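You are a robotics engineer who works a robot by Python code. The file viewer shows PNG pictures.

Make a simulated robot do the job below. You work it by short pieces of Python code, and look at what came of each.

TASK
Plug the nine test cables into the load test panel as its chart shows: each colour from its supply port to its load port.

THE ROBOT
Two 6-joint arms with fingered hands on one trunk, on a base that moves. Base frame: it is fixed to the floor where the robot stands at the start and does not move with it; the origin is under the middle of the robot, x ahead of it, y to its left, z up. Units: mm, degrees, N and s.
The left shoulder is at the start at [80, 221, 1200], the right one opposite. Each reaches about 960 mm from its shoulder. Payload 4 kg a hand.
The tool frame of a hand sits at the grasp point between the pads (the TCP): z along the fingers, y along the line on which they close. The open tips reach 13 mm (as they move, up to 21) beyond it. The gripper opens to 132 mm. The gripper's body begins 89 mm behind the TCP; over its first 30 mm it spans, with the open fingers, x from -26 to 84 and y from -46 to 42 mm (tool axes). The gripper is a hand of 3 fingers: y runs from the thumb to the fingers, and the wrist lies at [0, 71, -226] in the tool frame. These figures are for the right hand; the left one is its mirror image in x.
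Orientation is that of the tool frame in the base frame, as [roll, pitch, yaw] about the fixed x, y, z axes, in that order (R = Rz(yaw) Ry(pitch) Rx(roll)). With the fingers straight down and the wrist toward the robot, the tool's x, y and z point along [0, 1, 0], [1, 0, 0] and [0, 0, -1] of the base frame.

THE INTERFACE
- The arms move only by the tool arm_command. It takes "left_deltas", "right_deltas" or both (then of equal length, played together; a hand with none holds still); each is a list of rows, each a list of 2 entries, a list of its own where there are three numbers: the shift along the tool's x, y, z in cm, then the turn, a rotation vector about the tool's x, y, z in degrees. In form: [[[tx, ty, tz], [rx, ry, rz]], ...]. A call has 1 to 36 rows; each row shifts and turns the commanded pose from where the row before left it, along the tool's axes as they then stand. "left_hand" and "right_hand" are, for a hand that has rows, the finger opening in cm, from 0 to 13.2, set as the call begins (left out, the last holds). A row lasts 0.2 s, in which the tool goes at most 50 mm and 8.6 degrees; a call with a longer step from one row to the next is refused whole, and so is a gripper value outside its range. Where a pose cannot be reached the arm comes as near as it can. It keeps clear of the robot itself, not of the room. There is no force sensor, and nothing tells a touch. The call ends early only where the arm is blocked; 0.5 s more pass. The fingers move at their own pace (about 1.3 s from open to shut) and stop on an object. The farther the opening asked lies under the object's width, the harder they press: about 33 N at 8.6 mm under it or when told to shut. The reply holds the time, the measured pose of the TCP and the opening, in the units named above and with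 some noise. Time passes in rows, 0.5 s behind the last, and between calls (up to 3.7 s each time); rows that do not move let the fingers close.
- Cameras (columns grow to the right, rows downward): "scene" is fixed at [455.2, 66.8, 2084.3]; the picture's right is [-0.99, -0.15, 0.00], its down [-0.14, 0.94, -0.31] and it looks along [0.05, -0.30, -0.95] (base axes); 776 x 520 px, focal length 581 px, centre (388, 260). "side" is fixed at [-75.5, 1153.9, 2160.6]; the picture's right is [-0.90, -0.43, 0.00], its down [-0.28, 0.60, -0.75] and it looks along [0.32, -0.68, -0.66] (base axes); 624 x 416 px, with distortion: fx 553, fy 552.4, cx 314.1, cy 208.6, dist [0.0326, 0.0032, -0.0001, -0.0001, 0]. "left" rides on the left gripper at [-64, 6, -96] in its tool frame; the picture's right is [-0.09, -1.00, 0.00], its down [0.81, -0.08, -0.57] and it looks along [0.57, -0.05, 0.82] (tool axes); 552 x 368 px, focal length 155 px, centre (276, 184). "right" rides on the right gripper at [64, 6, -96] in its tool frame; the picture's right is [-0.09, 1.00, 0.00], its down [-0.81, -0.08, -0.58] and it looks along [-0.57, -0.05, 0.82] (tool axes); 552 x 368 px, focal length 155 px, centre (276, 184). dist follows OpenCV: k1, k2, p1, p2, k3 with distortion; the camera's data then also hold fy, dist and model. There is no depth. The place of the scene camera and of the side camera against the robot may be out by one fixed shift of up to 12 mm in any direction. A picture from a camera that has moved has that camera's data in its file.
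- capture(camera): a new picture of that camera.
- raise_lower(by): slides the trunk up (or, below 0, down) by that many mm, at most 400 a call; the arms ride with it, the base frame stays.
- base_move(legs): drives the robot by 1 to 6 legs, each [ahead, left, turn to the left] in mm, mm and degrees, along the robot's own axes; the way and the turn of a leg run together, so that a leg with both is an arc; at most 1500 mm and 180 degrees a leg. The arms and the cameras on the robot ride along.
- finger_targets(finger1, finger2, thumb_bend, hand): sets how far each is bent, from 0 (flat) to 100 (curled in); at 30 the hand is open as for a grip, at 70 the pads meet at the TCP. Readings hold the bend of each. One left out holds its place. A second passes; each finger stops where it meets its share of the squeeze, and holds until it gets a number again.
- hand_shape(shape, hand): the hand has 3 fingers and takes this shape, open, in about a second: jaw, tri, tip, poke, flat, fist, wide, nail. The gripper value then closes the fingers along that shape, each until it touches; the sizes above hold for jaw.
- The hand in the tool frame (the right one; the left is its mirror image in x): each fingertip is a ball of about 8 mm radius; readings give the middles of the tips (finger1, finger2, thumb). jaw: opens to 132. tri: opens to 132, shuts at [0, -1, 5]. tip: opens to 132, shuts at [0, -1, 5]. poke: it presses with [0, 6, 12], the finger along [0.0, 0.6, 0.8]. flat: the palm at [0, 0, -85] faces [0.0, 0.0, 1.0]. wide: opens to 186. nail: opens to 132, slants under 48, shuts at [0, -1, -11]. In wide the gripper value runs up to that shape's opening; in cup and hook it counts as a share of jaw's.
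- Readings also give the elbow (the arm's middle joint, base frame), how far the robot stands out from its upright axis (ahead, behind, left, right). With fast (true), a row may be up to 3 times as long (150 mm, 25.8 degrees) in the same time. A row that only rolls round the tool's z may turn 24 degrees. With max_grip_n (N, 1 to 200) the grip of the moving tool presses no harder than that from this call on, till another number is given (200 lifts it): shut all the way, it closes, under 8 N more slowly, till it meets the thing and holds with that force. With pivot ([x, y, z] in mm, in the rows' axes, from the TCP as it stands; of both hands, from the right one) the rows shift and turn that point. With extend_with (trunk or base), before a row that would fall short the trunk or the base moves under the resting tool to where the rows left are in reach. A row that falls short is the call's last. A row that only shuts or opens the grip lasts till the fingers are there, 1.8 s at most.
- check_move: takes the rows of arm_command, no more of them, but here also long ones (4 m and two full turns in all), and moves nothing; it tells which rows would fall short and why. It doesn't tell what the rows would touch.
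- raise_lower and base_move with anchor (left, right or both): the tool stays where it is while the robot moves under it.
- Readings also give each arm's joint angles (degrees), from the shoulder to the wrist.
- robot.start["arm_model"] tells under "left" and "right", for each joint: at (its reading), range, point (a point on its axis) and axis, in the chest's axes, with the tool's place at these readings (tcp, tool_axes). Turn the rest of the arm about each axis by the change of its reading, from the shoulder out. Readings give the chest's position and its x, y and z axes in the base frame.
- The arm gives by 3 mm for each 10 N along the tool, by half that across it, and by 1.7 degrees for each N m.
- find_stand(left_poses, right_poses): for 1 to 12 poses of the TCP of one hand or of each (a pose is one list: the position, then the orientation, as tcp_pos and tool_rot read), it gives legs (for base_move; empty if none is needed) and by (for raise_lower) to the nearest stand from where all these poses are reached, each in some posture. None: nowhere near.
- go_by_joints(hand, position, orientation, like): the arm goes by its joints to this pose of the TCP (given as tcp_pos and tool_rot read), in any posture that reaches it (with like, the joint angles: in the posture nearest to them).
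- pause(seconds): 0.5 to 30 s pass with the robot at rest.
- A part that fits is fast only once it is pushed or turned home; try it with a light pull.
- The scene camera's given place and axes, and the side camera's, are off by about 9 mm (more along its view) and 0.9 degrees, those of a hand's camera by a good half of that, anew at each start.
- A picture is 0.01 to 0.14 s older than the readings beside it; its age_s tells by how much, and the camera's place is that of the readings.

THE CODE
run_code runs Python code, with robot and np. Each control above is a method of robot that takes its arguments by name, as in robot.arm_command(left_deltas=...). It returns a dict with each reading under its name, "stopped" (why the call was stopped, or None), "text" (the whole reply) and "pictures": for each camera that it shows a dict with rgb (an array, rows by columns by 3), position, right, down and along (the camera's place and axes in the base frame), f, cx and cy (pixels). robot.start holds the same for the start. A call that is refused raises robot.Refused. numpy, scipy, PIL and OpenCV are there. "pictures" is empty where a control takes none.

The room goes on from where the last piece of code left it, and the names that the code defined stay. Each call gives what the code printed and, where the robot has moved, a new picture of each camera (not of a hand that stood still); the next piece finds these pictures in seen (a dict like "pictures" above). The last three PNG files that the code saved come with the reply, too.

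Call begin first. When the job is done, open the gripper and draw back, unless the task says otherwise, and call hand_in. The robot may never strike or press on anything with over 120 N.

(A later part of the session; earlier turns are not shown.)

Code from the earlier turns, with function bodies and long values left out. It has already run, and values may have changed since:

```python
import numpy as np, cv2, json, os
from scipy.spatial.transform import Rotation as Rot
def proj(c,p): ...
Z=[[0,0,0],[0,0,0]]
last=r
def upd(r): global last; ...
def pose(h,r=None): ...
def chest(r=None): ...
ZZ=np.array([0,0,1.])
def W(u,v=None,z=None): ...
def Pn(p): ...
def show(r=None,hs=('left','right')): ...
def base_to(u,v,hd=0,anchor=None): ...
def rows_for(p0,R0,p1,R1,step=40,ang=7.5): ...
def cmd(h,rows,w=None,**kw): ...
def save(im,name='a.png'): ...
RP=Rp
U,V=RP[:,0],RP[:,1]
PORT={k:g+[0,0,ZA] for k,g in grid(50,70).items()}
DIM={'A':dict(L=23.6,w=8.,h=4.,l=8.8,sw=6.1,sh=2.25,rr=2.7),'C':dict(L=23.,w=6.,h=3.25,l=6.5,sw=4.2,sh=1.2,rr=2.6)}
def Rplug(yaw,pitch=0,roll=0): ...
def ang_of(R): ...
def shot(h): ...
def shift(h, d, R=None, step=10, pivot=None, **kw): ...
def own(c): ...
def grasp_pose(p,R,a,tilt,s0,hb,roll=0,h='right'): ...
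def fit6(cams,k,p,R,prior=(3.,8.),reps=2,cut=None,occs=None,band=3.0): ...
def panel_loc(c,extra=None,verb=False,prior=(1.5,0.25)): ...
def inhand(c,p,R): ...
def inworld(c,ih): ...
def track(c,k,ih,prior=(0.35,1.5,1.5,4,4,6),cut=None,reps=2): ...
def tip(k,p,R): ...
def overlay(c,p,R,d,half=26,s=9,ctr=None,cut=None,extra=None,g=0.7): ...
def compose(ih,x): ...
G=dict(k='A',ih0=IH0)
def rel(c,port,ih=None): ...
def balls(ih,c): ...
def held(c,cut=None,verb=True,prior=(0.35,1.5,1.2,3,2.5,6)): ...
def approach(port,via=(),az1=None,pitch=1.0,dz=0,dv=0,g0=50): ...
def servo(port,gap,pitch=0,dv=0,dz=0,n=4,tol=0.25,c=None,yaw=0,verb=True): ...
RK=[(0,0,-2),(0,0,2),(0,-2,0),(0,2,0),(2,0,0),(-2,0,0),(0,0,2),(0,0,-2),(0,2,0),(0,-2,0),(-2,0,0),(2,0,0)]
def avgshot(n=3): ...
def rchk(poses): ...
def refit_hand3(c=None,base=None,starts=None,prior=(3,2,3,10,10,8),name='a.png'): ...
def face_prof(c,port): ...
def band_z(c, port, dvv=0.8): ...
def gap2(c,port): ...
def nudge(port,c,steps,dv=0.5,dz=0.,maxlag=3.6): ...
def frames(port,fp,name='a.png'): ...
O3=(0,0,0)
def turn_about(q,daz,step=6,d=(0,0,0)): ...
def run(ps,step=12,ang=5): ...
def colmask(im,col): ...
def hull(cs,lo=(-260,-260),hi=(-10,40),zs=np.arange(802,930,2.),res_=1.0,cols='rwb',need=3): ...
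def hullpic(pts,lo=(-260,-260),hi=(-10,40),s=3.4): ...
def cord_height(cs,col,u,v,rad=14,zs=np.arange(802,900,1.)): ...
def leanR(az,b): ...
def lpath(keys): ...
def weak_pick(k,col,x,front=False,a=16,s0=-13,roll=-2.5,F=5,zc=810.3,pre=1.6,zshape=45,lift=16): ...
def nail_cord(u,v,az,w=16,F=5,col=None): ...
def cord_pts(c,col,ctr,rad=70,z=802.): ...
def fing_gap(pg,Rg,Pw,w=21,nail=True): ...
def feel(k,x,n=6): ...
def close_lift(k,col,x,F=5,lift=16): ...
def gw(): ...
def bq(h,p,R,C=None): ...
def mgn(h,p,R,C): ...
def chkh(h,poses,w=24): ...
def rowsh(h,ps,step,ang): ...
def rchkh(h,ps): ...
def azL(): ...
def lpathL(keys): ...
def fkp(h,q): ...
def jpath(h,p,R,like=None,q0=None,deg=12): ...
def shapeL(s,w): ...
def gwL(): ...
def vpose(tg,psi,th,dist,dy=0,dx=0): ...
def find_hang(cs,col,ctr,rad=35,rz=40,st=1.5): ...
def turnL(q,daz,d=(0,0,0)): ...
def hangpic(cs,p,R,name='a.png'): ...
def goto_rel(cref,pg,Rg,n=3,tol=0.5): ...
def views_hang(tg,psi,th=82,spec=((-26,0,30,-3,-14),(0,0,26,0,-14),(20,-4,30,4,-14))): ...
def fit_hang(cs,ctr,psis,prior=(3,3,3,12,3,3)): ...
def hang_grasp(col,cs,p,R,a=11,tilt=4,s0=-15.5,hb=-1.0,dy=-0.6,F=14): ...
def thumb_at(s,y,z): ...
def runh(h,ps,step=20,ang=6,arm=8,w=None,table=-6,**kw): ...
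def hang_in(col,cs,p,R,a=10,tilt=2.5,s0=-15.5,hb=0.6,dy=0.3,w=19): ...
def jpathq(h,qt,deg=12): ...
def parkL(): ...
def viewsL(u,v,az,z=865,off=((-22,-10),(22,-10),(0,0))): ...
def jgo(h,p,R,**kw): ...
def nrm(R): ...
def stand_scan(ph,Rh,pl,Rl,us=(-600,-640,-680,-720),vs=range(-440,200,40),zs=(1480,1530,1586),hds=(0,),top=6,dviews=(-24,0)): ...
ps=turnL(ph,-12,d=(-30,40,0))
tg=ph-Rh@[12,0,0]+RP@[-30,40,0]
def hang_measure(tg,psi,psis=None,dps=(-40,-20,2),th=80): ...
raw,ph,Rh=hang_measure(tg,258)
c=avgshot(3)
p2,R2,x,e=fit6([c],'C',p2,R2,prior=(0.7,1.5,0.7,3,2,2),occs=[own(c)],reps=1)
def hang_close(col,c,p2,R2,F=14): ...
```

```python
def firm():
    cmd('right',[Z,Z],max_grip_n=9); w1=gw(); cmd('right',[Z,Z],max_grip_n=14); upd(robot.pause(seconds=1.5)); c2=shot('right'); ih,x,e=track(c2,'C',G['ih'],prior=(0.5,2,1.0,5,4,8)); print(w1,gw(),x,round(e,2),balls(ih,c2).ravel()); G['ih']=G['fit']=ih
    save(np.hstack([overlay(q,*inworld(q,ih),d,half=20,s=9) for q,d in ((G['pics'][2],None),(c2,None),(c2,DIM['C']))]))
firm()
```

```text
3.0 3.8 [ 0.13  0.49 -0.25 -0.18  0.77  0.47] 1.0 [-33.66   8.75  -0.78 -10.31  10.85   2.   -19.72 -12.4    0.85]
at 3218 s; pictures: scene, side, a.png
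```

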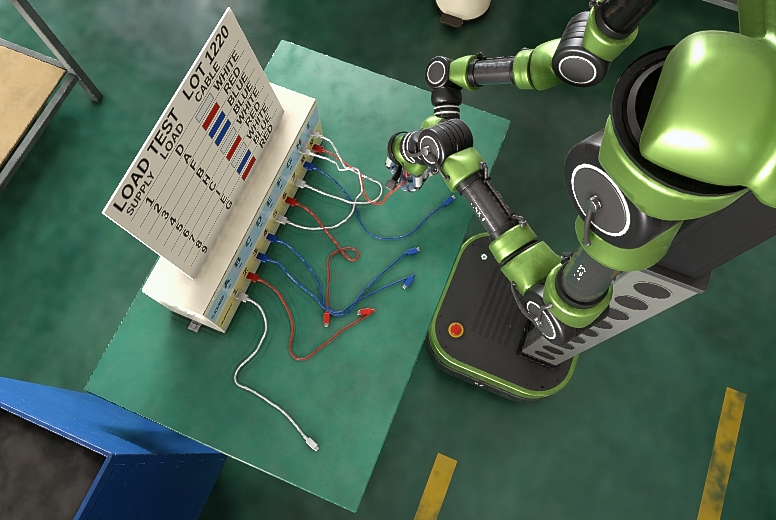

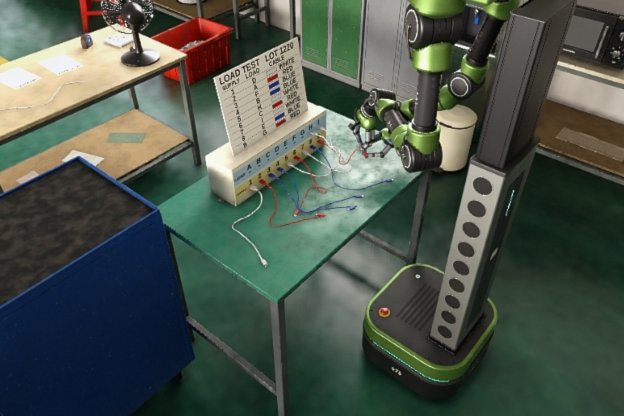

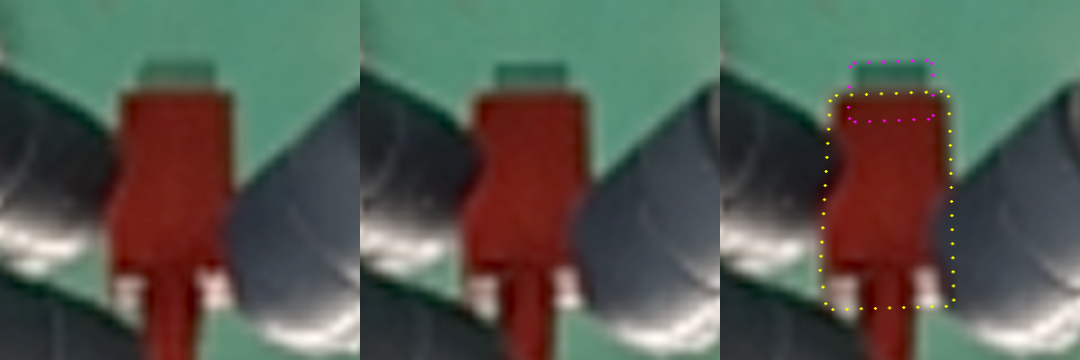

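```python
def regrip(col,p2,R2,dz=2.0,w=19):
    cmd('right',[Z],w=w,max_grip_n=30); shift('right',-R2[:,2]*dz); upd(robot.pause(seconds=1)); c=avgshot(3)
    p3,R3,x,e=fit6([c],'C',p2,R2,prior=(1,1.5,1,4,3,3),occs=[own(c)],reps=2); b=balls(inhand(c,p3,R3),c); print('moved',x,round(e,2),b.ravel())
    d=np.array([-18.0-b[2,0],-(b[1,1]+b[2,1])/2-0.3,0]); d=np.where(np.abs(d)>0.6,d,0)
    if d.any(): shift('right',R3@d); c=avgshot(3); p3,R3,x,e=fit6([c],'C',p3,R3,prior=(0.7,1.5,0.7,3,2,2),occs=[own(c)],reps=1); print('then',balls(inhand(c,p3,R3),c).ravel())
    hang_close(col,c,p3,R3); return c,p3,R3
c,p2,R2=regrip('r',p2,R2,2.0)
```

```text
moved [-0.01  0.02  0.26 -1.   -0.72 -0.04] 0.74 [-35.67  15.01  -1.28 -12.16  17.7    0.8  -17.34 -17.92  -0.57]
then [-36.01  14.87  -1.43 -12.52  17.6    0.83 -17.62 -18.03  -0.67]
w 2.5 2.5 fit [ 0.23  2.05 -0.73  1.75  1.34  4.46] 0.89 balls [-34.57   8.3   -2.72 -11.59  12.23  -0.2  -20.32 -13.25  -0.96] tips [ 11.8  10.7   6.  -11.6  12.2   5.6  -0.2 -12.2   4.6]
at 3223 s; pictures: scene, side, a.png
```

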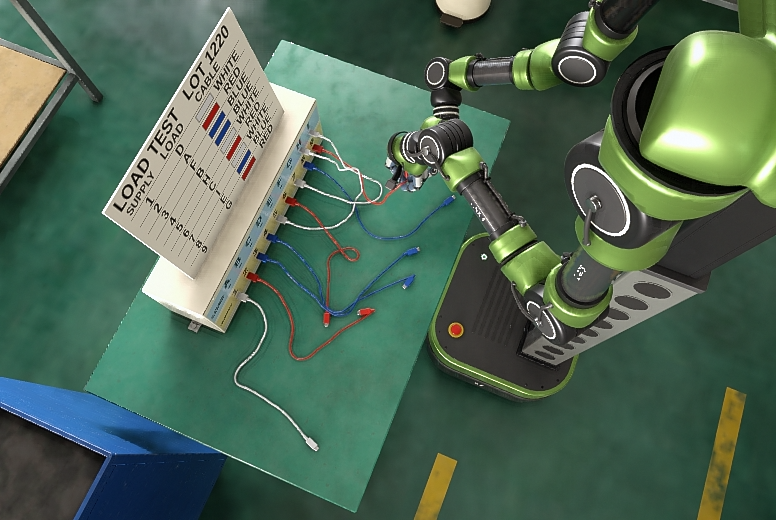

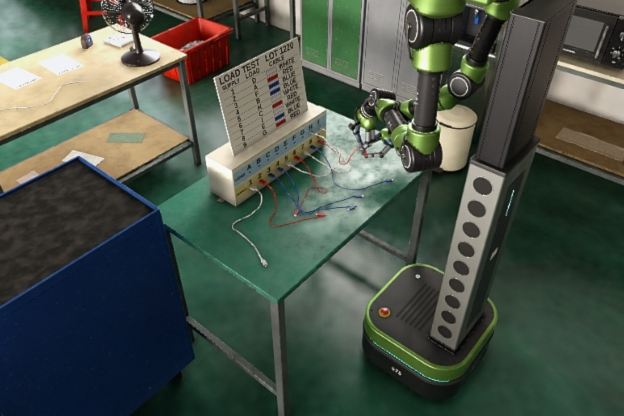

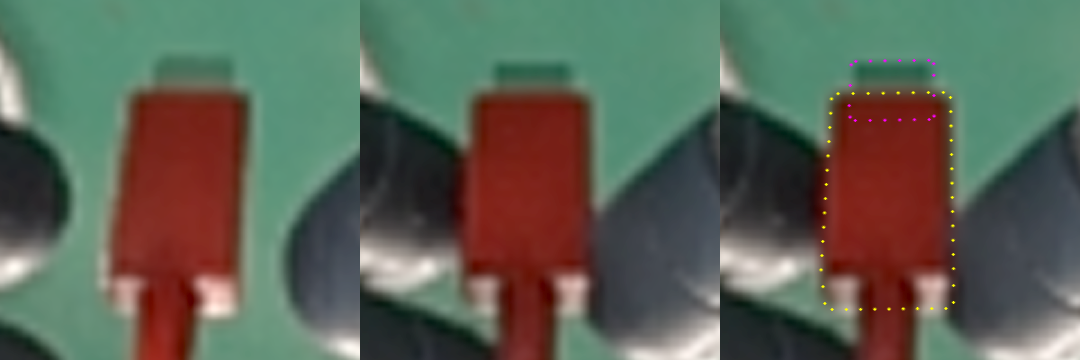

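```python
firm(); print(np.mean([shot('right')['tips'] for i in range(4)],0).ravel()); print(last['text'][:1500])
```

```text
3.3 3.3 [0.18 0.5  0.15 2.18 3.09 0.4 ] 0.93 [-34.6    7.22  -4.   -11.65  11.71  -0.88 -20.91 -12.85  -0.6 ]
[ 11.9  10.1   5.5 -11.6  12.2   5.6   0.  -11.3   4. ]
time: 3225.3
left_tcp_pos: [483.6, -484.6, 964.4]
left_tool_rot: [-179.6, 0.4, -114.7]
left_grip_width: 0.1
left_shape: jaw
left_bend: [71.0, 71.0, 70.0]
left_fingertips: [[-11.9, 3.4, 5.5], [12.8, 4.1, 6.1], [-0.8, -6.9, 4.8]]
left_joint angles: [-35.9, -13.4, 0.0, 107.8, -19.8, -58.6, -149.0]
left_elbow: [198.8, -186.7, 1204.1]
right_tcp_pos: [482.4, -535.7, 898.6]
right_tool_rot: [137.0, -68.9, 102.4]
right_grip_width: 3.3
right_shape: jaw
right_bend: [69.0, 67.0, 69.0]
right_fingertips: [[11.9, 10.1, 5.5], [-11.6, 12.2, 5.6], [0.0, -11.3, 4.0]]
right_joint angles: [2.6, 4.6, 0.0, 49.8, 57.2, -97.7, -44.1]
right_elbow: [182.5, -673.6, 1206.4]
trunk travel left (down, up): [-829.0, 11.0]
robot x, y, heading: [97.0, -420.0, -15.2]
stands out: [470.0, 290.0, 321.0, 296.0]
chest position: [98.7, -420.7, 1575.9]
chest axes: [[0.9659, -0.2589, -0.0014], [0.2589, 0.9659, 0.0002], [0.0013, -0.0006, 1.0]]
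at 3225 s; pictures: scene, side, a.png
```

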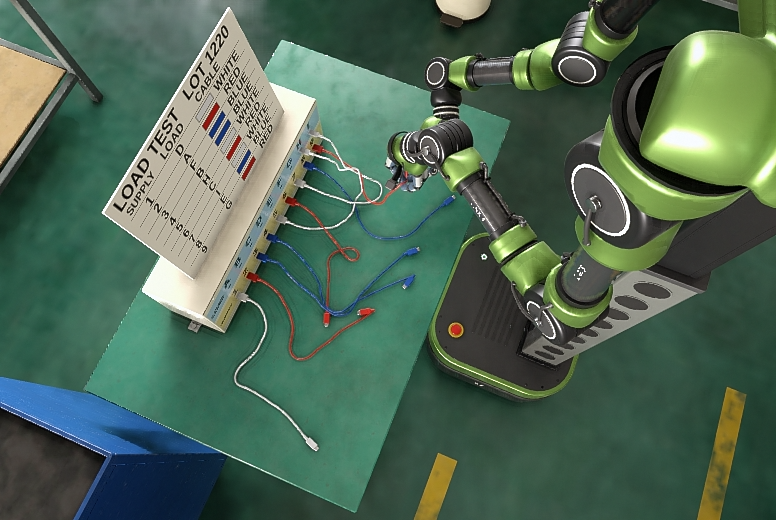

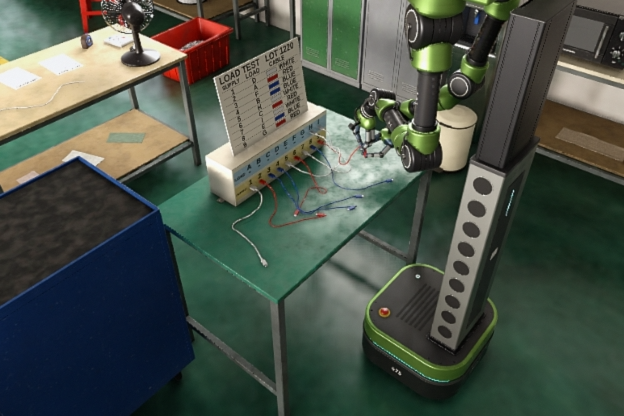

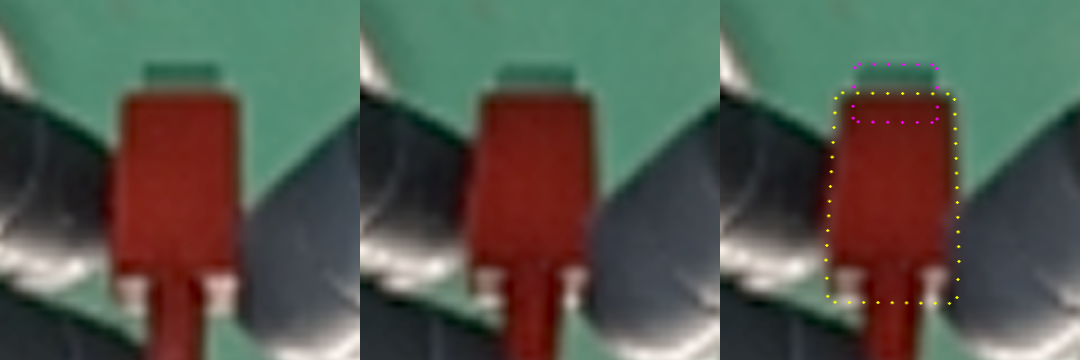

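```python
def parkL():
    q=np.array(last['left_joint angles']); ps=jpathq('left',[40,-3,0,115,35 if q[6]>0 else -25,-90,100 if q[6]>0 else -130]); o=chkh('left',ps); print(o,Pn(ps[-1][0]).round(),'lowest',min(Pn(p)[2] for p,R in ps).round()); runh('left',ps,step=35,ang=7.5)
def releaseL():
    G['ih0']=G['ih']; cmd('left',[Z],w=32,max_grip_n=30); shift('left',ZZ*25,step=6); cl=shot('left'); shift('left',ZZ*35,step=12); cl2=shot('left'); save(np.hstack([cl['rgb'],cl2['rgb']]),'b.png'); print(gw())
releaseL(); parkL()
ps=[(W(-240,-205,895),leanR(75,16))]; print(chkh('right',ps)); runh('right',ps,step=15,ang=6); print(gw())
upd(robot.raise_lower(by=10,anchor='right')); base_to(-595,0,anchor='right'); show()
ims=[]
for k_ in [(-225,-200,890,100,14),(-205,-175,900,140,10),(-175,-125,925,185,4)]:
    runh('right',lpath([k_]),step=12,ang=5); c=shot('right'); ims.append(c['rgb']); print(k_,gw())
held(c); save(np.hstack(ims))
```

```text
3.3
{'joint': 19, 'table': 214, 'panel': 174, 'arm': 101} [-294.  304. 1061.] lowest 1031.0
{'joint': 15, 'table': 76, 'panel': 191, 'arm': 282}
3.0
t 3242.1 stopped None base [193.0, -257.1, -14.9] chest [196.6, -255.4, 1585.2]
  left panel [-239.04  486.93 1068.9 ] rot [172.5, -1.8, -10.6] w 31.0 q [39.9, -2.6, 0.0, 114.8, -24.8, -90.5, -130.1]
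  right panel [-240.8  -205.93  896.  ] rot [164.4, -4.3, 60.8] w 3.0 q [0.8, -14.5, 0.0, 97.5, 9.8, -105.7, 13.3]
(-225, -200, 890, 100, 14) 3.0
(-205, -175, 900, 140, 10) 3.0
(-175, -125, 925, 185, 4) 3.0
  in hand [ 0.02  0.13  0.16 -0.26  2.66 -0.2 ] 1.0 w 3.0
at 3249 s; pictures: scene, right, left, side, b.png, a.png
```

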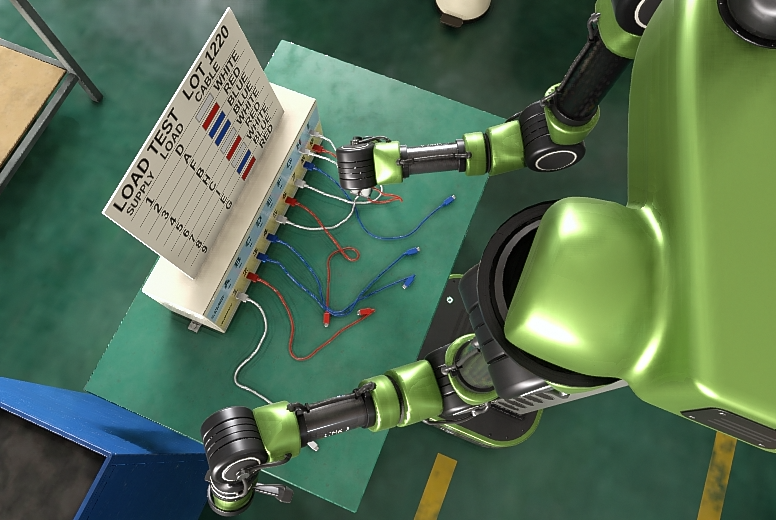

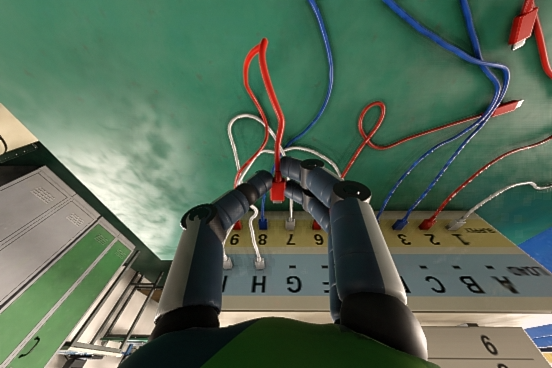

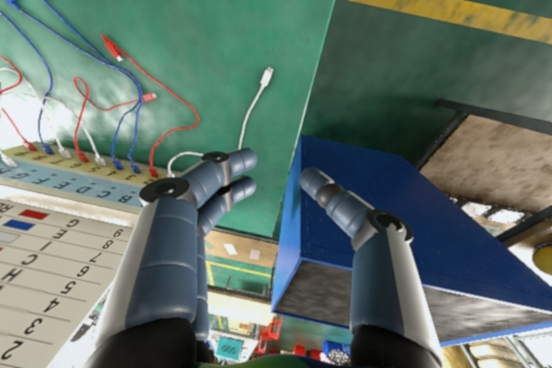

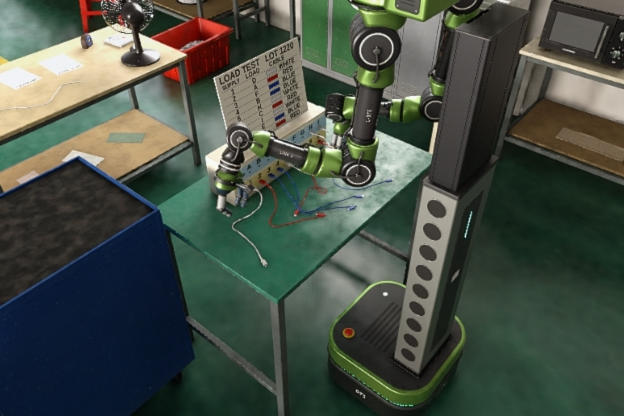

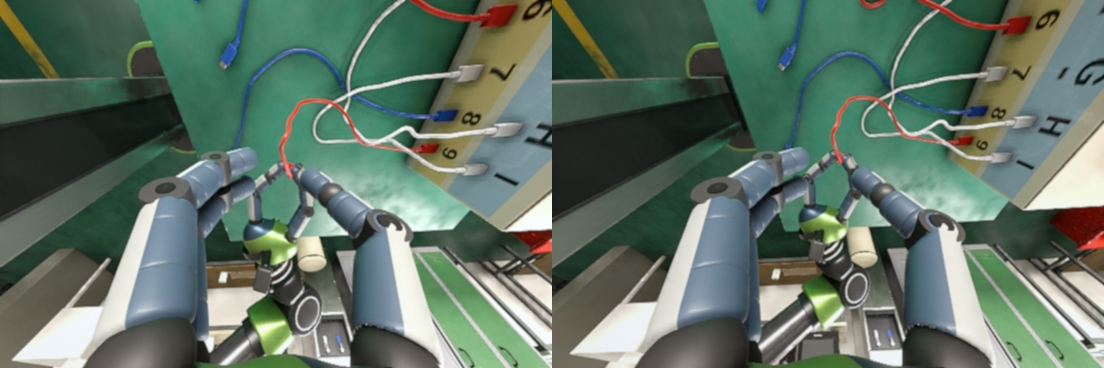

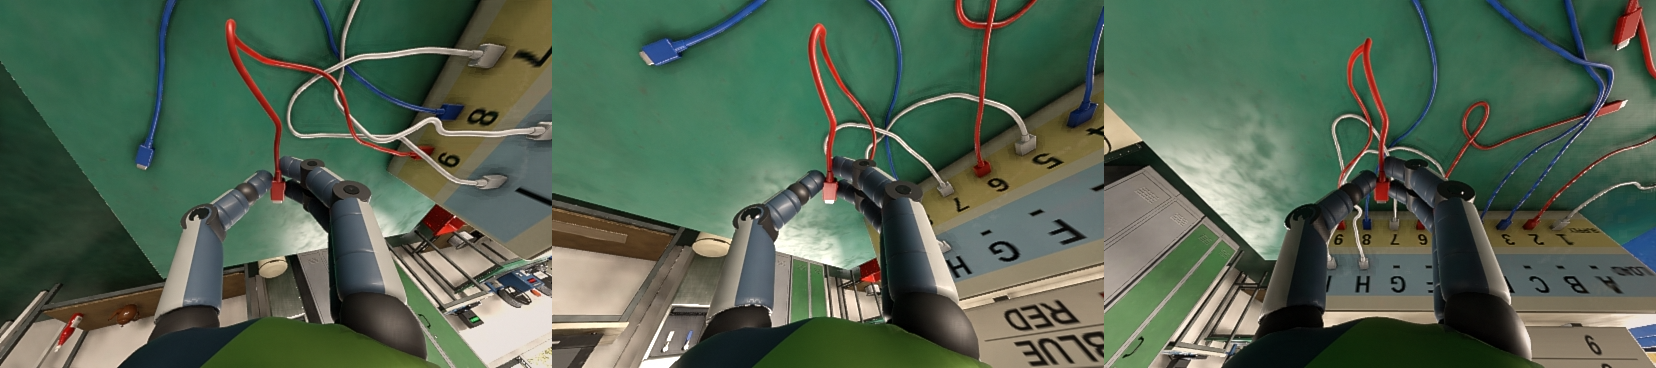

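```python
port='G'; G['ih0']=G['ih']
c=approach(port,via=[W(-125,-100,922)]); print(rel(c,port),gw(),np.degrees(np.arcsin(c['tR'][:,2]@U)))
save(np.hstack([overlay(c,*inworld(c,G['ih']),d,half=22,s=9) for d in (None,DIM['C'])]),'b.png')
c=servo(port,3.5,1.0,0,0.8,c=c); G['ucmd']=rel(c,port)[0]; G['fp']=[c]
c=nudge(port,c,[O3]*5,dv=0,dz=0.8,maxlag=1.8); frames(port,G['fp'])
```

```text
in hand [-0.05 -0.06 -0.05 -0.38  0.39 -0.22] 1.01 w 3.0
  in hand [-0.    0.   -0.12 -1.15  0.89 -0.01] 0.82 w 3.0
  front extents at home [-15.91  -7.81  -6.83 -22.14 -18.29] f0 -1.48
[-15.43  -0.1   -0.77  -0.17   0.09  -0.78] 3.0 11.380535832334207
  servo [-3.22  0.08  0.22  0.31  1.19  0.01]
[-3.0 -0.3 0.3 g10.2 L0.7] [-1.8 -0.6 1.7 g7.2 L0.4] [-1.1 -0.2 1.2 g7.5 L0.6] [-1.0 -0.2 1.2 g7.6 L1.4] [-0.9 -0.1 1.3 g7.4 L1.7] w 3.1
at 3257 s; pictures: scene, right, side, b.png, a.png
```

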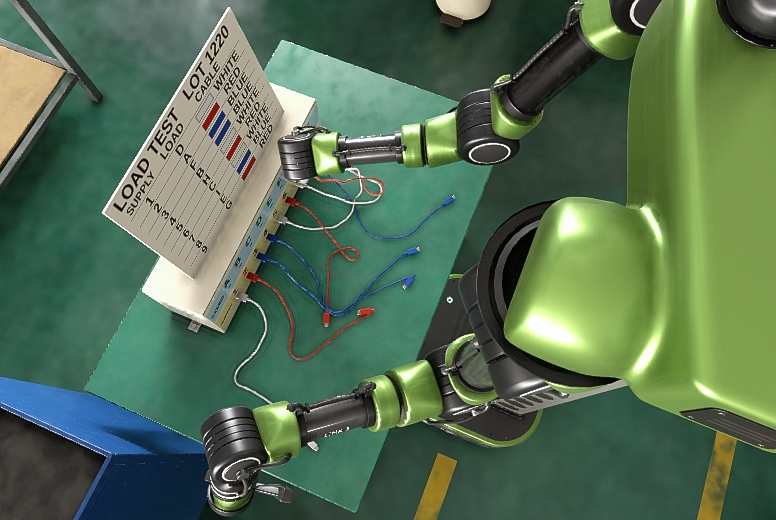

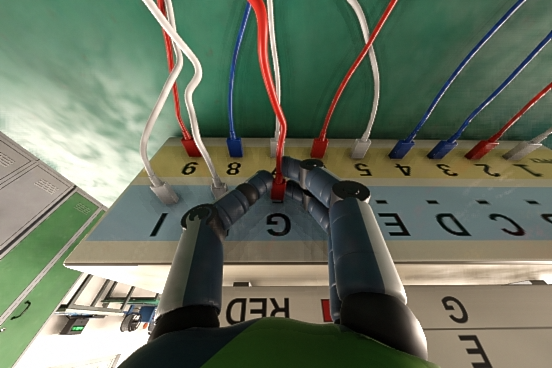

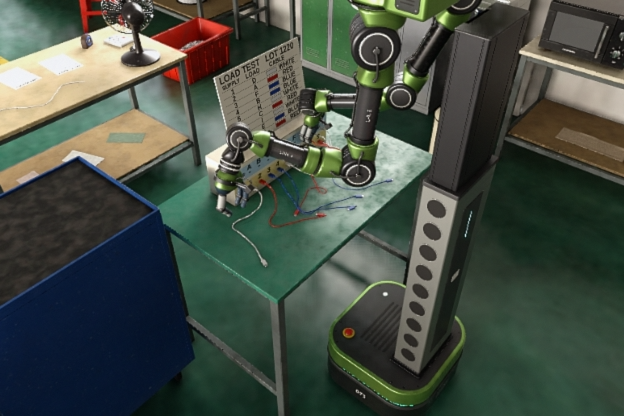

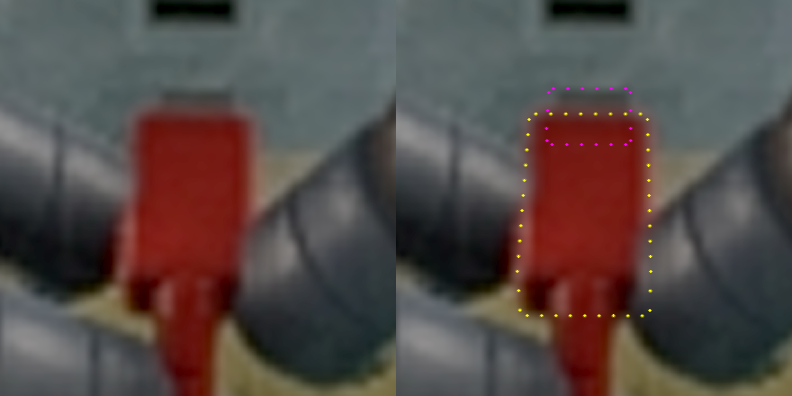

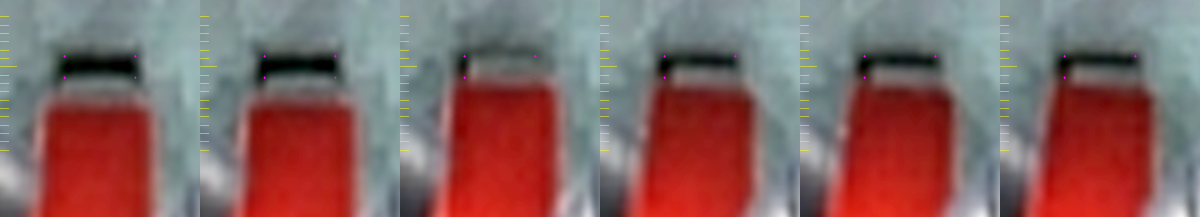

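```python
shift('right',-U*8); c=panel_loc(shot('right')); print(gw(),rel(c,port))
ih=refit_hand3(c,base=G['ih'],starts=[(0,0,0,0,0,0),(0,0,0,0,8,0),(0,0,-1,0,14,-4),(0,0,0,0,-6,0)],prior=(0.6,2,1.5,6,10,8)); print(rel(c,port,ih))
```

```text
3.1 [-8.    0.32  1.19  0.32  1.21 -0.01]
0.807 [-0.09  0.26 -1.77] [ 0.13  8.6  -1.14]
0.812 [-0.04  0.29 -1.75] [ 0.26  8.4  -1.08]
0.822 [ 0.1   0.22 -1.81] [ 0.24  8.26 -1.3 ]
0.858 [-0.37 -1.59 -3.28] [-3.33 11.63 -5.22]
balls [-33.45   3.5   -8.66 -11.78  11.13  -0.85 -20.75 -12.83  -3.09] world [-0.82 -7.4   0.06]
[-8.1   0.45 -1.55 -0.82 -7.4   0.06]
at 3258 s; pictures: scene, right, side, a.png
```

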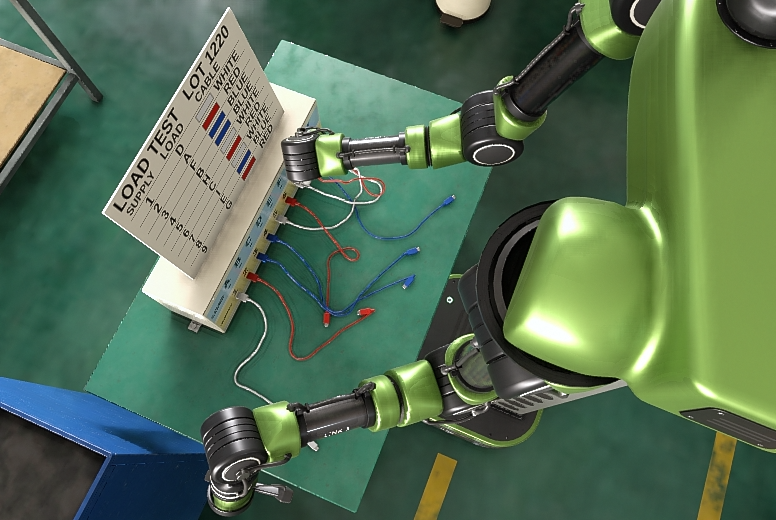

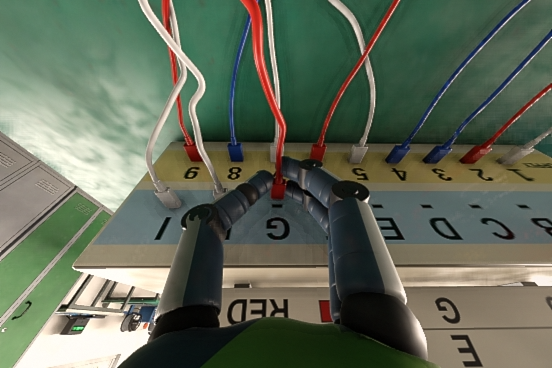

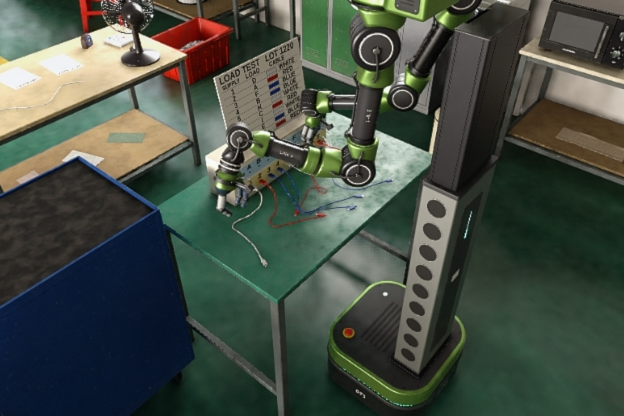

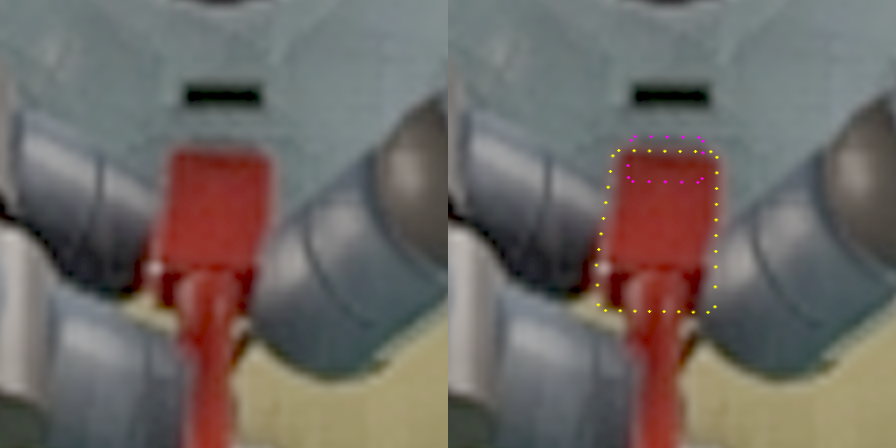

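```python
G['ih']=G['fit']=G['ih0']=ih
c=servo(port,7,3.0,0.2,1.0,c=c,n=3); held(c); c=servo(port,2.8,3.0,0.2,1.0,c=c,n=7,tol=0.2); G['ucmd']=rel(c,port)[0]; G['fp']=[c]
def straight(port,n,du=0.8,maxlag=2.2):
    log=[]
    for i in range(n):
        cmd('right',rows_for(np.zeros(3),G['fp'][-1]['tR'],U*du,G['fp'][-1]['tR'])+[Z]); G['ucmd']+=du; c=panel_loc(shot('right')); G['fp'].append(c); r_=rel(c,port); log.append('[%.1f %.1f %.1f g%.1f L%.1f]'%(*r_[:3],gap2(c,port),G['ucmd']-r_[0]))
        if G['ucmd']-r_[0]>maxlag: break
    print(' '.join(log),'w',gw()); G['c']=c; return c
c=straight(port,4,maxlag=1.6); frames(port,G['fp'])
```

```text
servo [-8.13  0.22  0.82 -0.24  2.75  0.31]
  in hand [ 0.03 -0.14 -0.29  1.94  1.6  -0.79] 0.88 w 3.1
  servo [-2.45  0.05  1.31  0.08  3.24 -0.12]
[-2.3 0.2 1.2 g9.2 L0.6] [-1.5 0.1 1.9 g4.1 L0.7] [-1.2 0.0 1.9 g4.1 L1.2] [-0.7 -0.1 1.6 g4.6 L1.4] w 3.1
at 3266 s; pictures: scene, right, side, a.png
```

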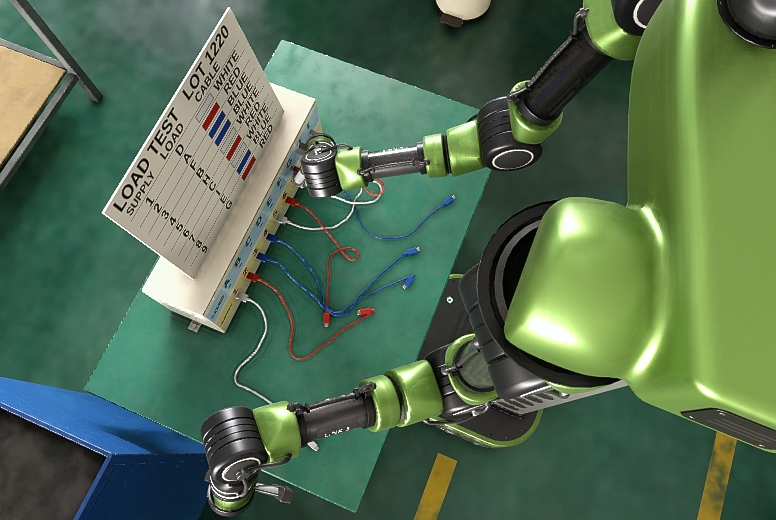

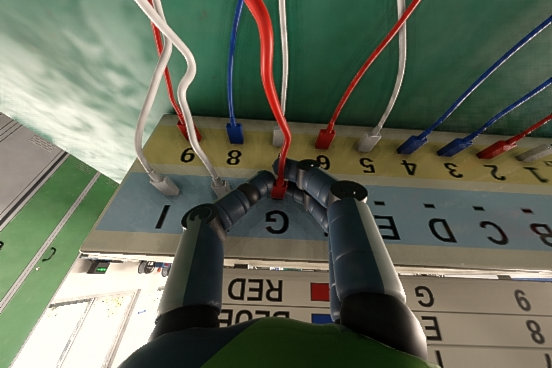

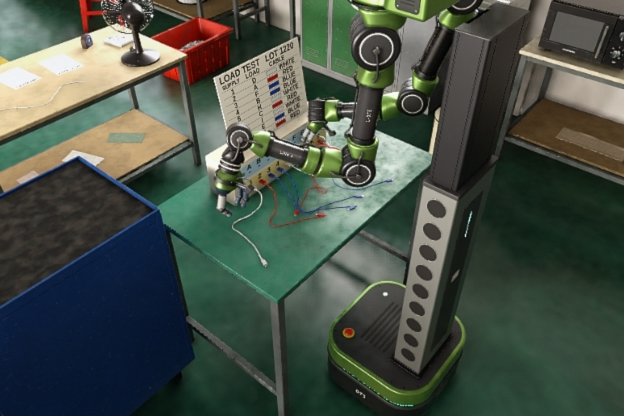

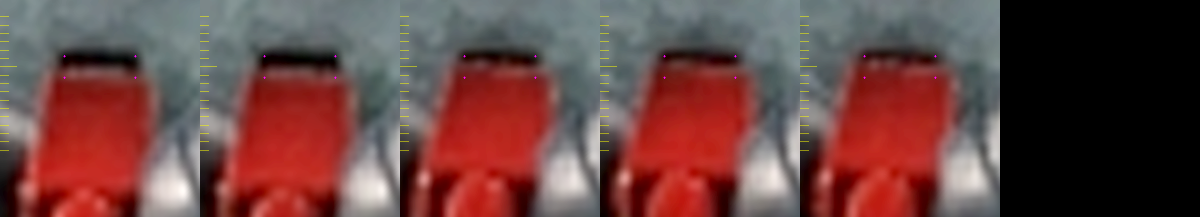

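```python
for q in (G['fp'][1],G['fp'][2],G['fp'][-1]):
    ih,x,e=track(q,'C',G['ih'],prior=(0.6,2,1.5,6,10,8),reps=3); print(rel(q,port,ih),x,round(e,2))
ims=[]
for q in (G['fp'][1],G['fp'][-1]): ims.append(overlay(q,*inworld(q,ih),None,half=16,s=14,g=0.5))
ims.append(overlay(q,*inworld(q,ih),DIM['C'],half=16,s=14,g=0.5)); save(np.hstack(ims))
```

```text
[-2.21 -0.01  1.58 -0.89  2.33  0.5 ] [ 0.07  0.05  0.59  0.57  0.9  -0.98] 0.79
[-1.4   0.01  1.24 -1.59 -1.08  2.53] [ 0.14  0.4   0.56  2.63  4.3  -1.77] 0.73
[-0.62 -0.26  1.09 -1.73 -0.72  2.77] [ 0.05  0.35  0.59  2.85  3.94 -1.93] 0.72
at 3266 s; pictures: a.png
```

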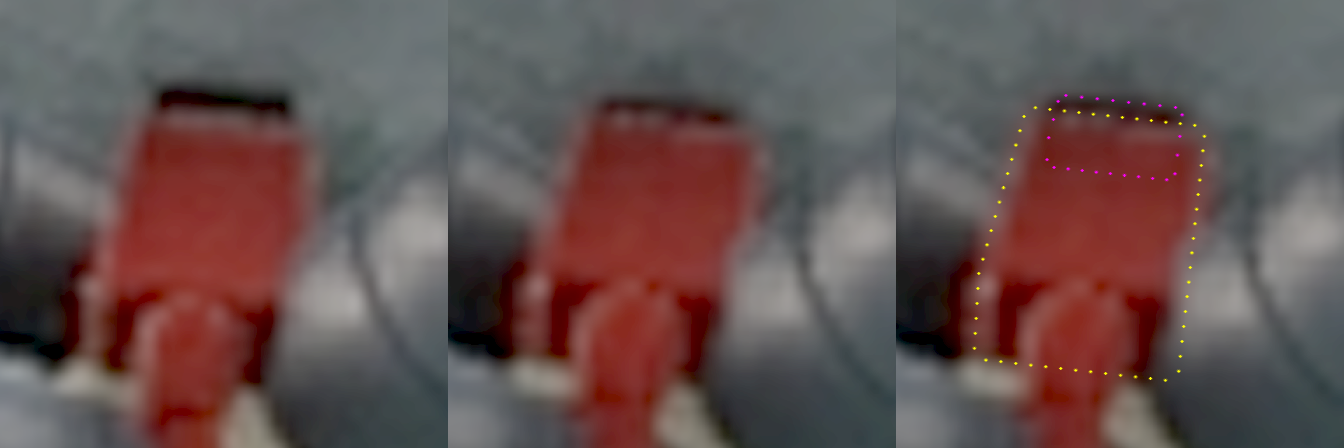

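```python
G['fp']=[c]; c=nudge(port,c,[O3,(2.5,0,0),(-2.5,0,0),(-2.5,0,0),(2.5,0,0)],dv=0.1,dz=1.2,maxlag=2.8); frames(port,G['fp'])
for q in G['fp'][1::2]:
    ih,x,e=track(q,'C',G['ih'],prior=(0.6,2,1.5,6,10,8),reps=3,cut=0.5); print(rel(q,port,ih),x,round(e,2))
```

```text
[0.2 0.3 1.8 g3.9 L1.5] [0.9 0.0 1.8 g3.9 L1.6] [1.4 0.2 1.2 g3.9 L2.0] [1.9 0.4 1.3 g3.2 L2.3] [2.0 0.2 0.9 g3.9 L2.8] w 3.7
[ 0.08 -0.93  0.12 -4.05 -3.19  3.95] [-0.04 -0.03  0.16  4.08  6.3  -4.34] 0.72
[ 1.33  0.44  0.84  3.66 -0.61 -0.32] [-0.03 -0.73  0.72 -0.1   3.8   3.51] 0.96
[2.   0.57 0.87 2.72 0.67 2.87] [ 0.06 -0.33  0.67  3.79  2.61  2.43] 0.88
at 3272 s; pictures: scene, side, a.png
```

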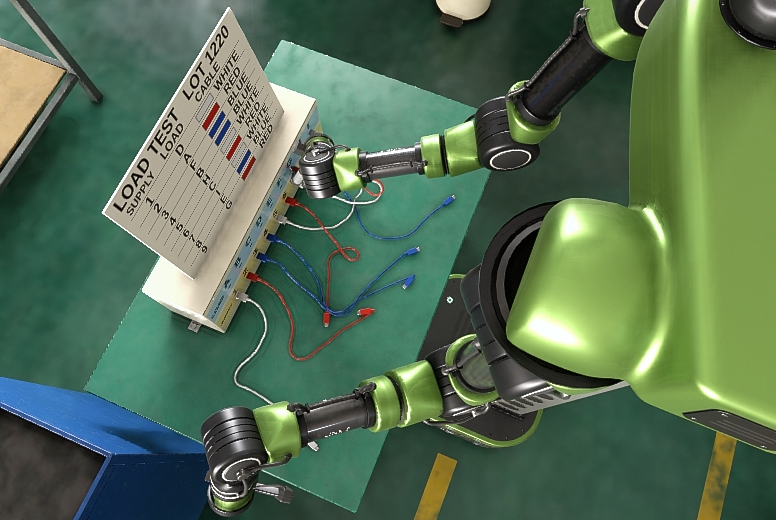

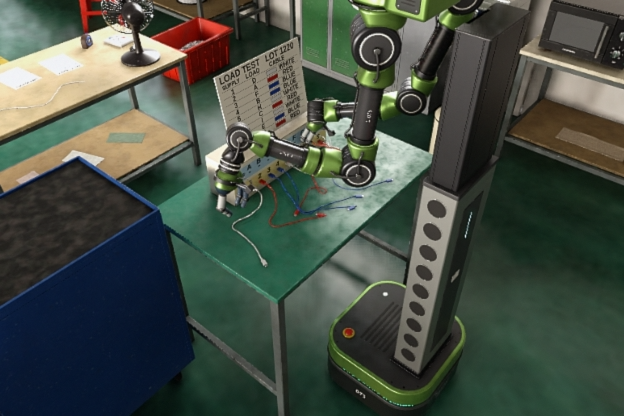

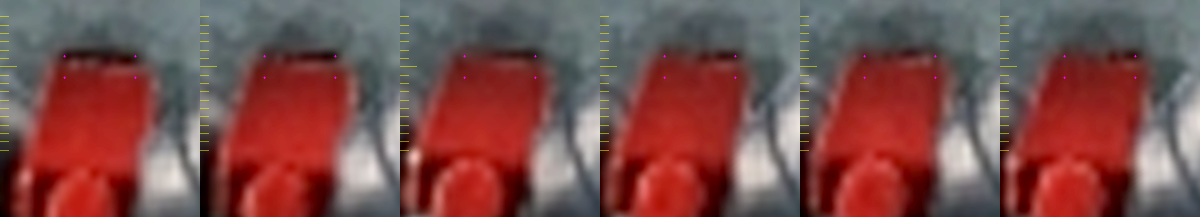

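```python
cmd('right',[Z],max_grip_n=22); c=panel_loc(shot('right')); G['fp']=[c]; c=nudge(port,c,RK[:10],dv=0.1,dz=1.1,maxlag=6.0); frames(port,G['fp'])
ih,x,e=track(c,'C',G['ih'],prior=(1.5,2,1.5,6,10,8),reps=3,cut=0.5); print(rel(c,port,ih),x,round(e,2))
```

```text
[2.4 -0.0 0.9 g3.0 L3.3] [3.0 -0.0 1.0 g3.0 L3.5] [3.0 0.1 0.8 g3.0 L4.4] [3.4 0.0 1.1 g3.0 L4.9] [3.6 -0.5 0.6 g2.8 L5.6] [3.8 -0.2 0.9 g3.2 L5.8] [4.1 0.2 0.5 g3.0 L5.7] [4.4 0.3 0.7 g2.8 L5.7] [4.5 0.0 0.7 g2.3 L5.9] [4.6 -0.1 1.2 g2.3 L5.9] w 3.8
[ 4.88  1.44  0.2   7.71 -2.17  0.57] [ 0.47 -0.62  0.29  0.92  4.68  7.43] 0.66
at 3279 s; pictures: scene, side, a.png
```

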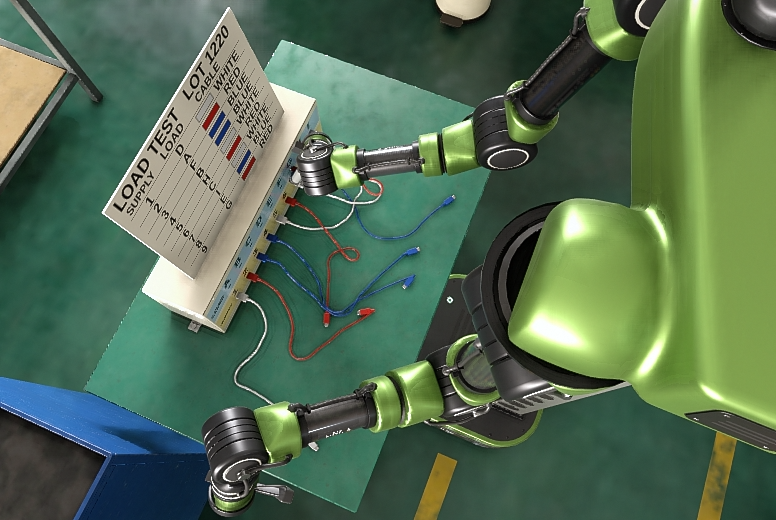

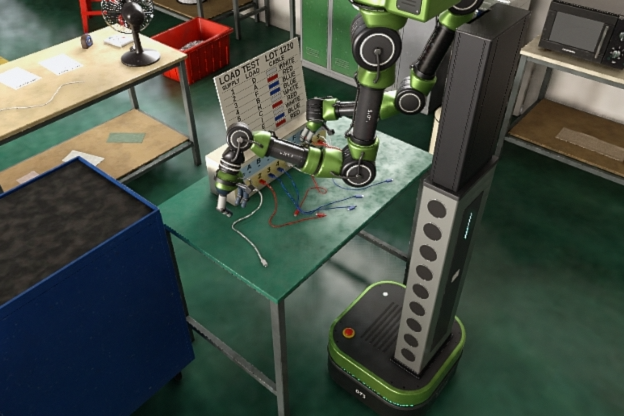

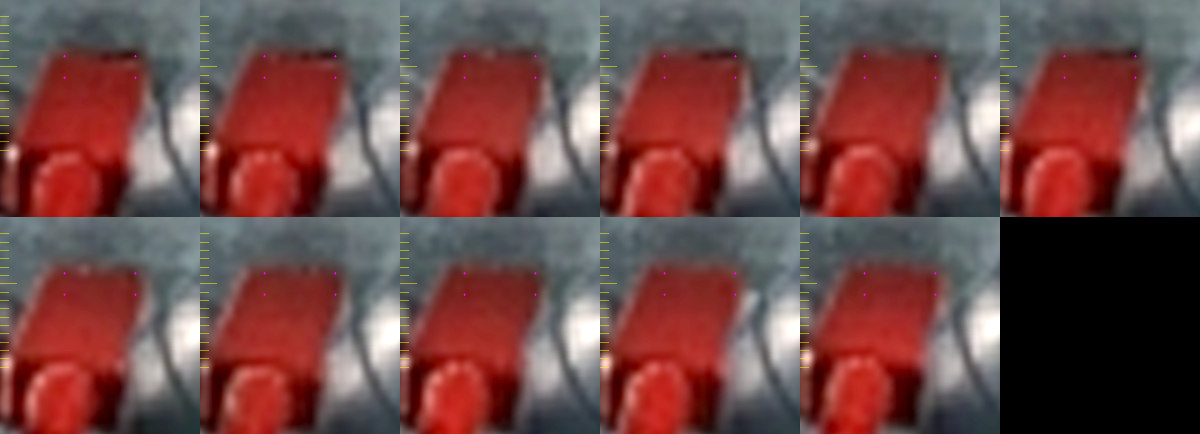

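```python
ctr=proj(c,inworld(c,G['ih'])[0]+inworld(c,G['ih'])[1]@[-10,0,0])
save(np.hstack([overlay(q,*inworld(q,G['ih']),DIM['C'],half=20,s=10,g=0.5,ctr=ctr,cut=0.3) for q in (G['c16'],G['fp'][0],c)]))
print(Pn(c['position'])-PORT[port], ang_of(inworld(c,G['ih'])[1]))
best=[]
for g in (0.3,1.5,3):
    p,R,x,e=fit6([c],'C',W(PORT[port]+[-g,0,0]),Rplug(0),prior=(3,0.4,0.3,4,4,4),occs=[own(c)],cut=g,reps=3); print(g,round(e,2),Pn(p)-PORT[port],ang_of(R))
```

```text
[-129.94   -4.86   64.89] [ 0.28  2.51 -0.34]
0.3 0.68 [ 0.2   0.88 -0.25] [ 6.71 -1.3   0.39]
1.5 0.69 [-0.    0.83 -0.22] [ 6.47 -1.26  0.3 ]
3 0.72 [-0.98  0.6  -0.2 ] [ 4.64 -1.37 -0.53]
at 3279 s; pictures: a.png
```

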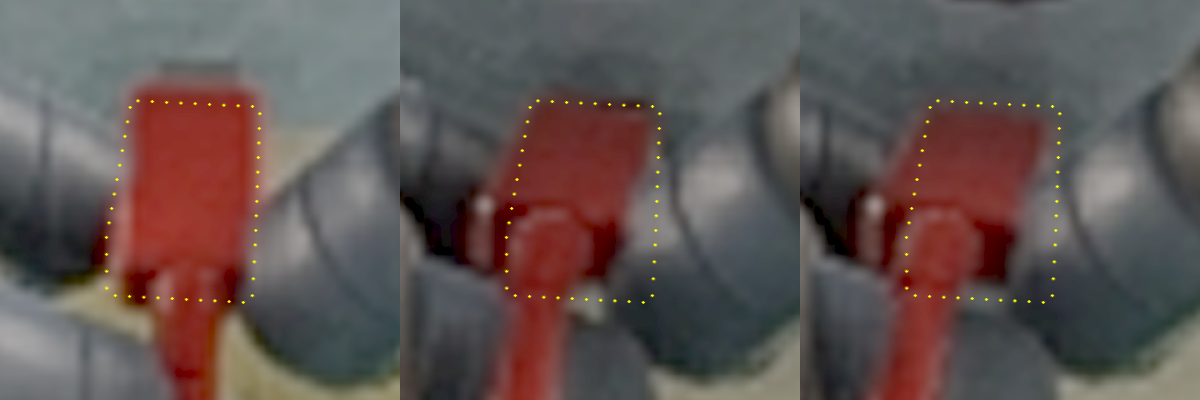

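```python
best=[]
for yw in (-6,-14):
  for pt in (-8,-16,-24):
    for d in (0.5,2.5):
        R=Rplug(yw,pt); p=W(PORT[port]+[d,0,0])-R@[6.5,0,0]; p,R,x,e=fit6([c],'C',p,R,prior=(2,1,0.7,8,8,8),occs=[own(c)],cut=4,reps=3); best.append((e,p,R))
best.sort(key=lambda t:t[0])
for e,p,R in best[:6]: print('%.2f'%e,Pn(tip('C',p,R))-PORT[port],ang_of(R),balls(inhand(c,p,R),c).ravel())
e,p,R=best[0]; save(np.hstack([overlay(c,p,R,d,half=22,s=10,g=0.5,ctr=ctr,cut=4) for d in (None,DIM['C'])])); print(np.array(last['right_fingertips']).ravel())
```

```text
0.43 [ 2.07 -0.87 -0.05] [-17.6  -23.43  -0.19] [-23.25 -10.21 -20.54 -11.04   8.78  -8.03 -13.31 -15.63  -9.96]
0.48 [ 0.22 -0.63 -0.15] [-16.87 -24.79   0.57] [-21.26  -9.72 -20.3   -9.12   9.23  -7.65 -11.62 -15.17  -9.44]
0.50 [ 0.61 -0.14 -0.6 ] [ -3.42 -17.58   0.63] [-25.3   -2.12 -16.79  -7.9   12.52  -4.55 -15.97 -10.51  -7.7 ]
0.50 [2.63 0.74 0.27] [ -3.71 -21.72   1.11] [-25.49  -3.51 -20.54  -9.1   11.35  -7.23 -16.79 -11.75 -10.7 ]
0.52 [0.45 0.62 0.1 ] [ -4.27 -23.     2.4 ] [-23.07  -4.04 -20.14  -7.12  11.32  -6.87 -14.52 -11.94  -9.91]
0.52 [ 1.95  0.03 -0.94] [ -2.24 -17.6    1.01] [-26.69  -1.72 -16.89  -9.02  12.57  -4.65 -17.53 -10.29  -7.79]
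[ 11.6   4.7   3.  -12.2  14.4   5.5   0.7  -6.3   2.3]
at 3279 s; pictures: a.png
```

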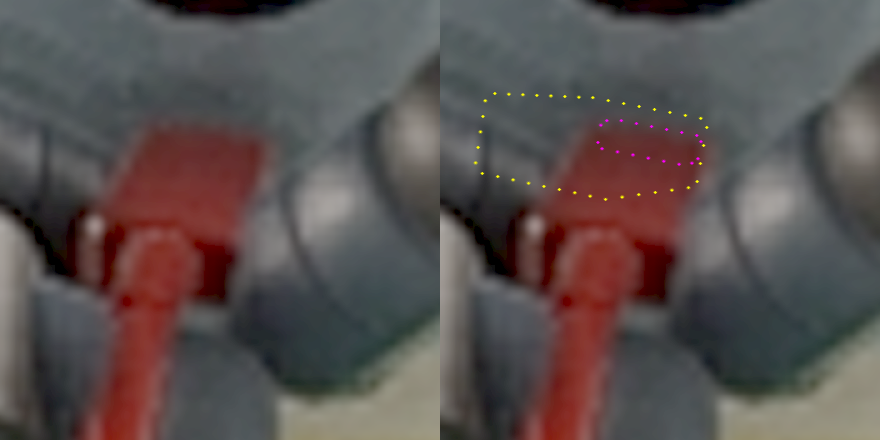

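```python
G['fp']=[c]; c=nudge(port,c,[O3]*5,dv=-1.5,dz=-0.8,maxlag=6.0); frames(port,G['fp'])
```

```text
[4.7 -0.2 1.3 g2.5 L5.9] [4.7 -0.4 1.0 g2.3 L6.0] [4.8 -0.4 0.7 g2.5 L5.9] [4.9 -0.6 0.3 g3.0 L5.9] [4.9 -0.7 0.0 g3.0 L5.9] w 4.2
at 3281 s; pictures: scene, side, a.png
```

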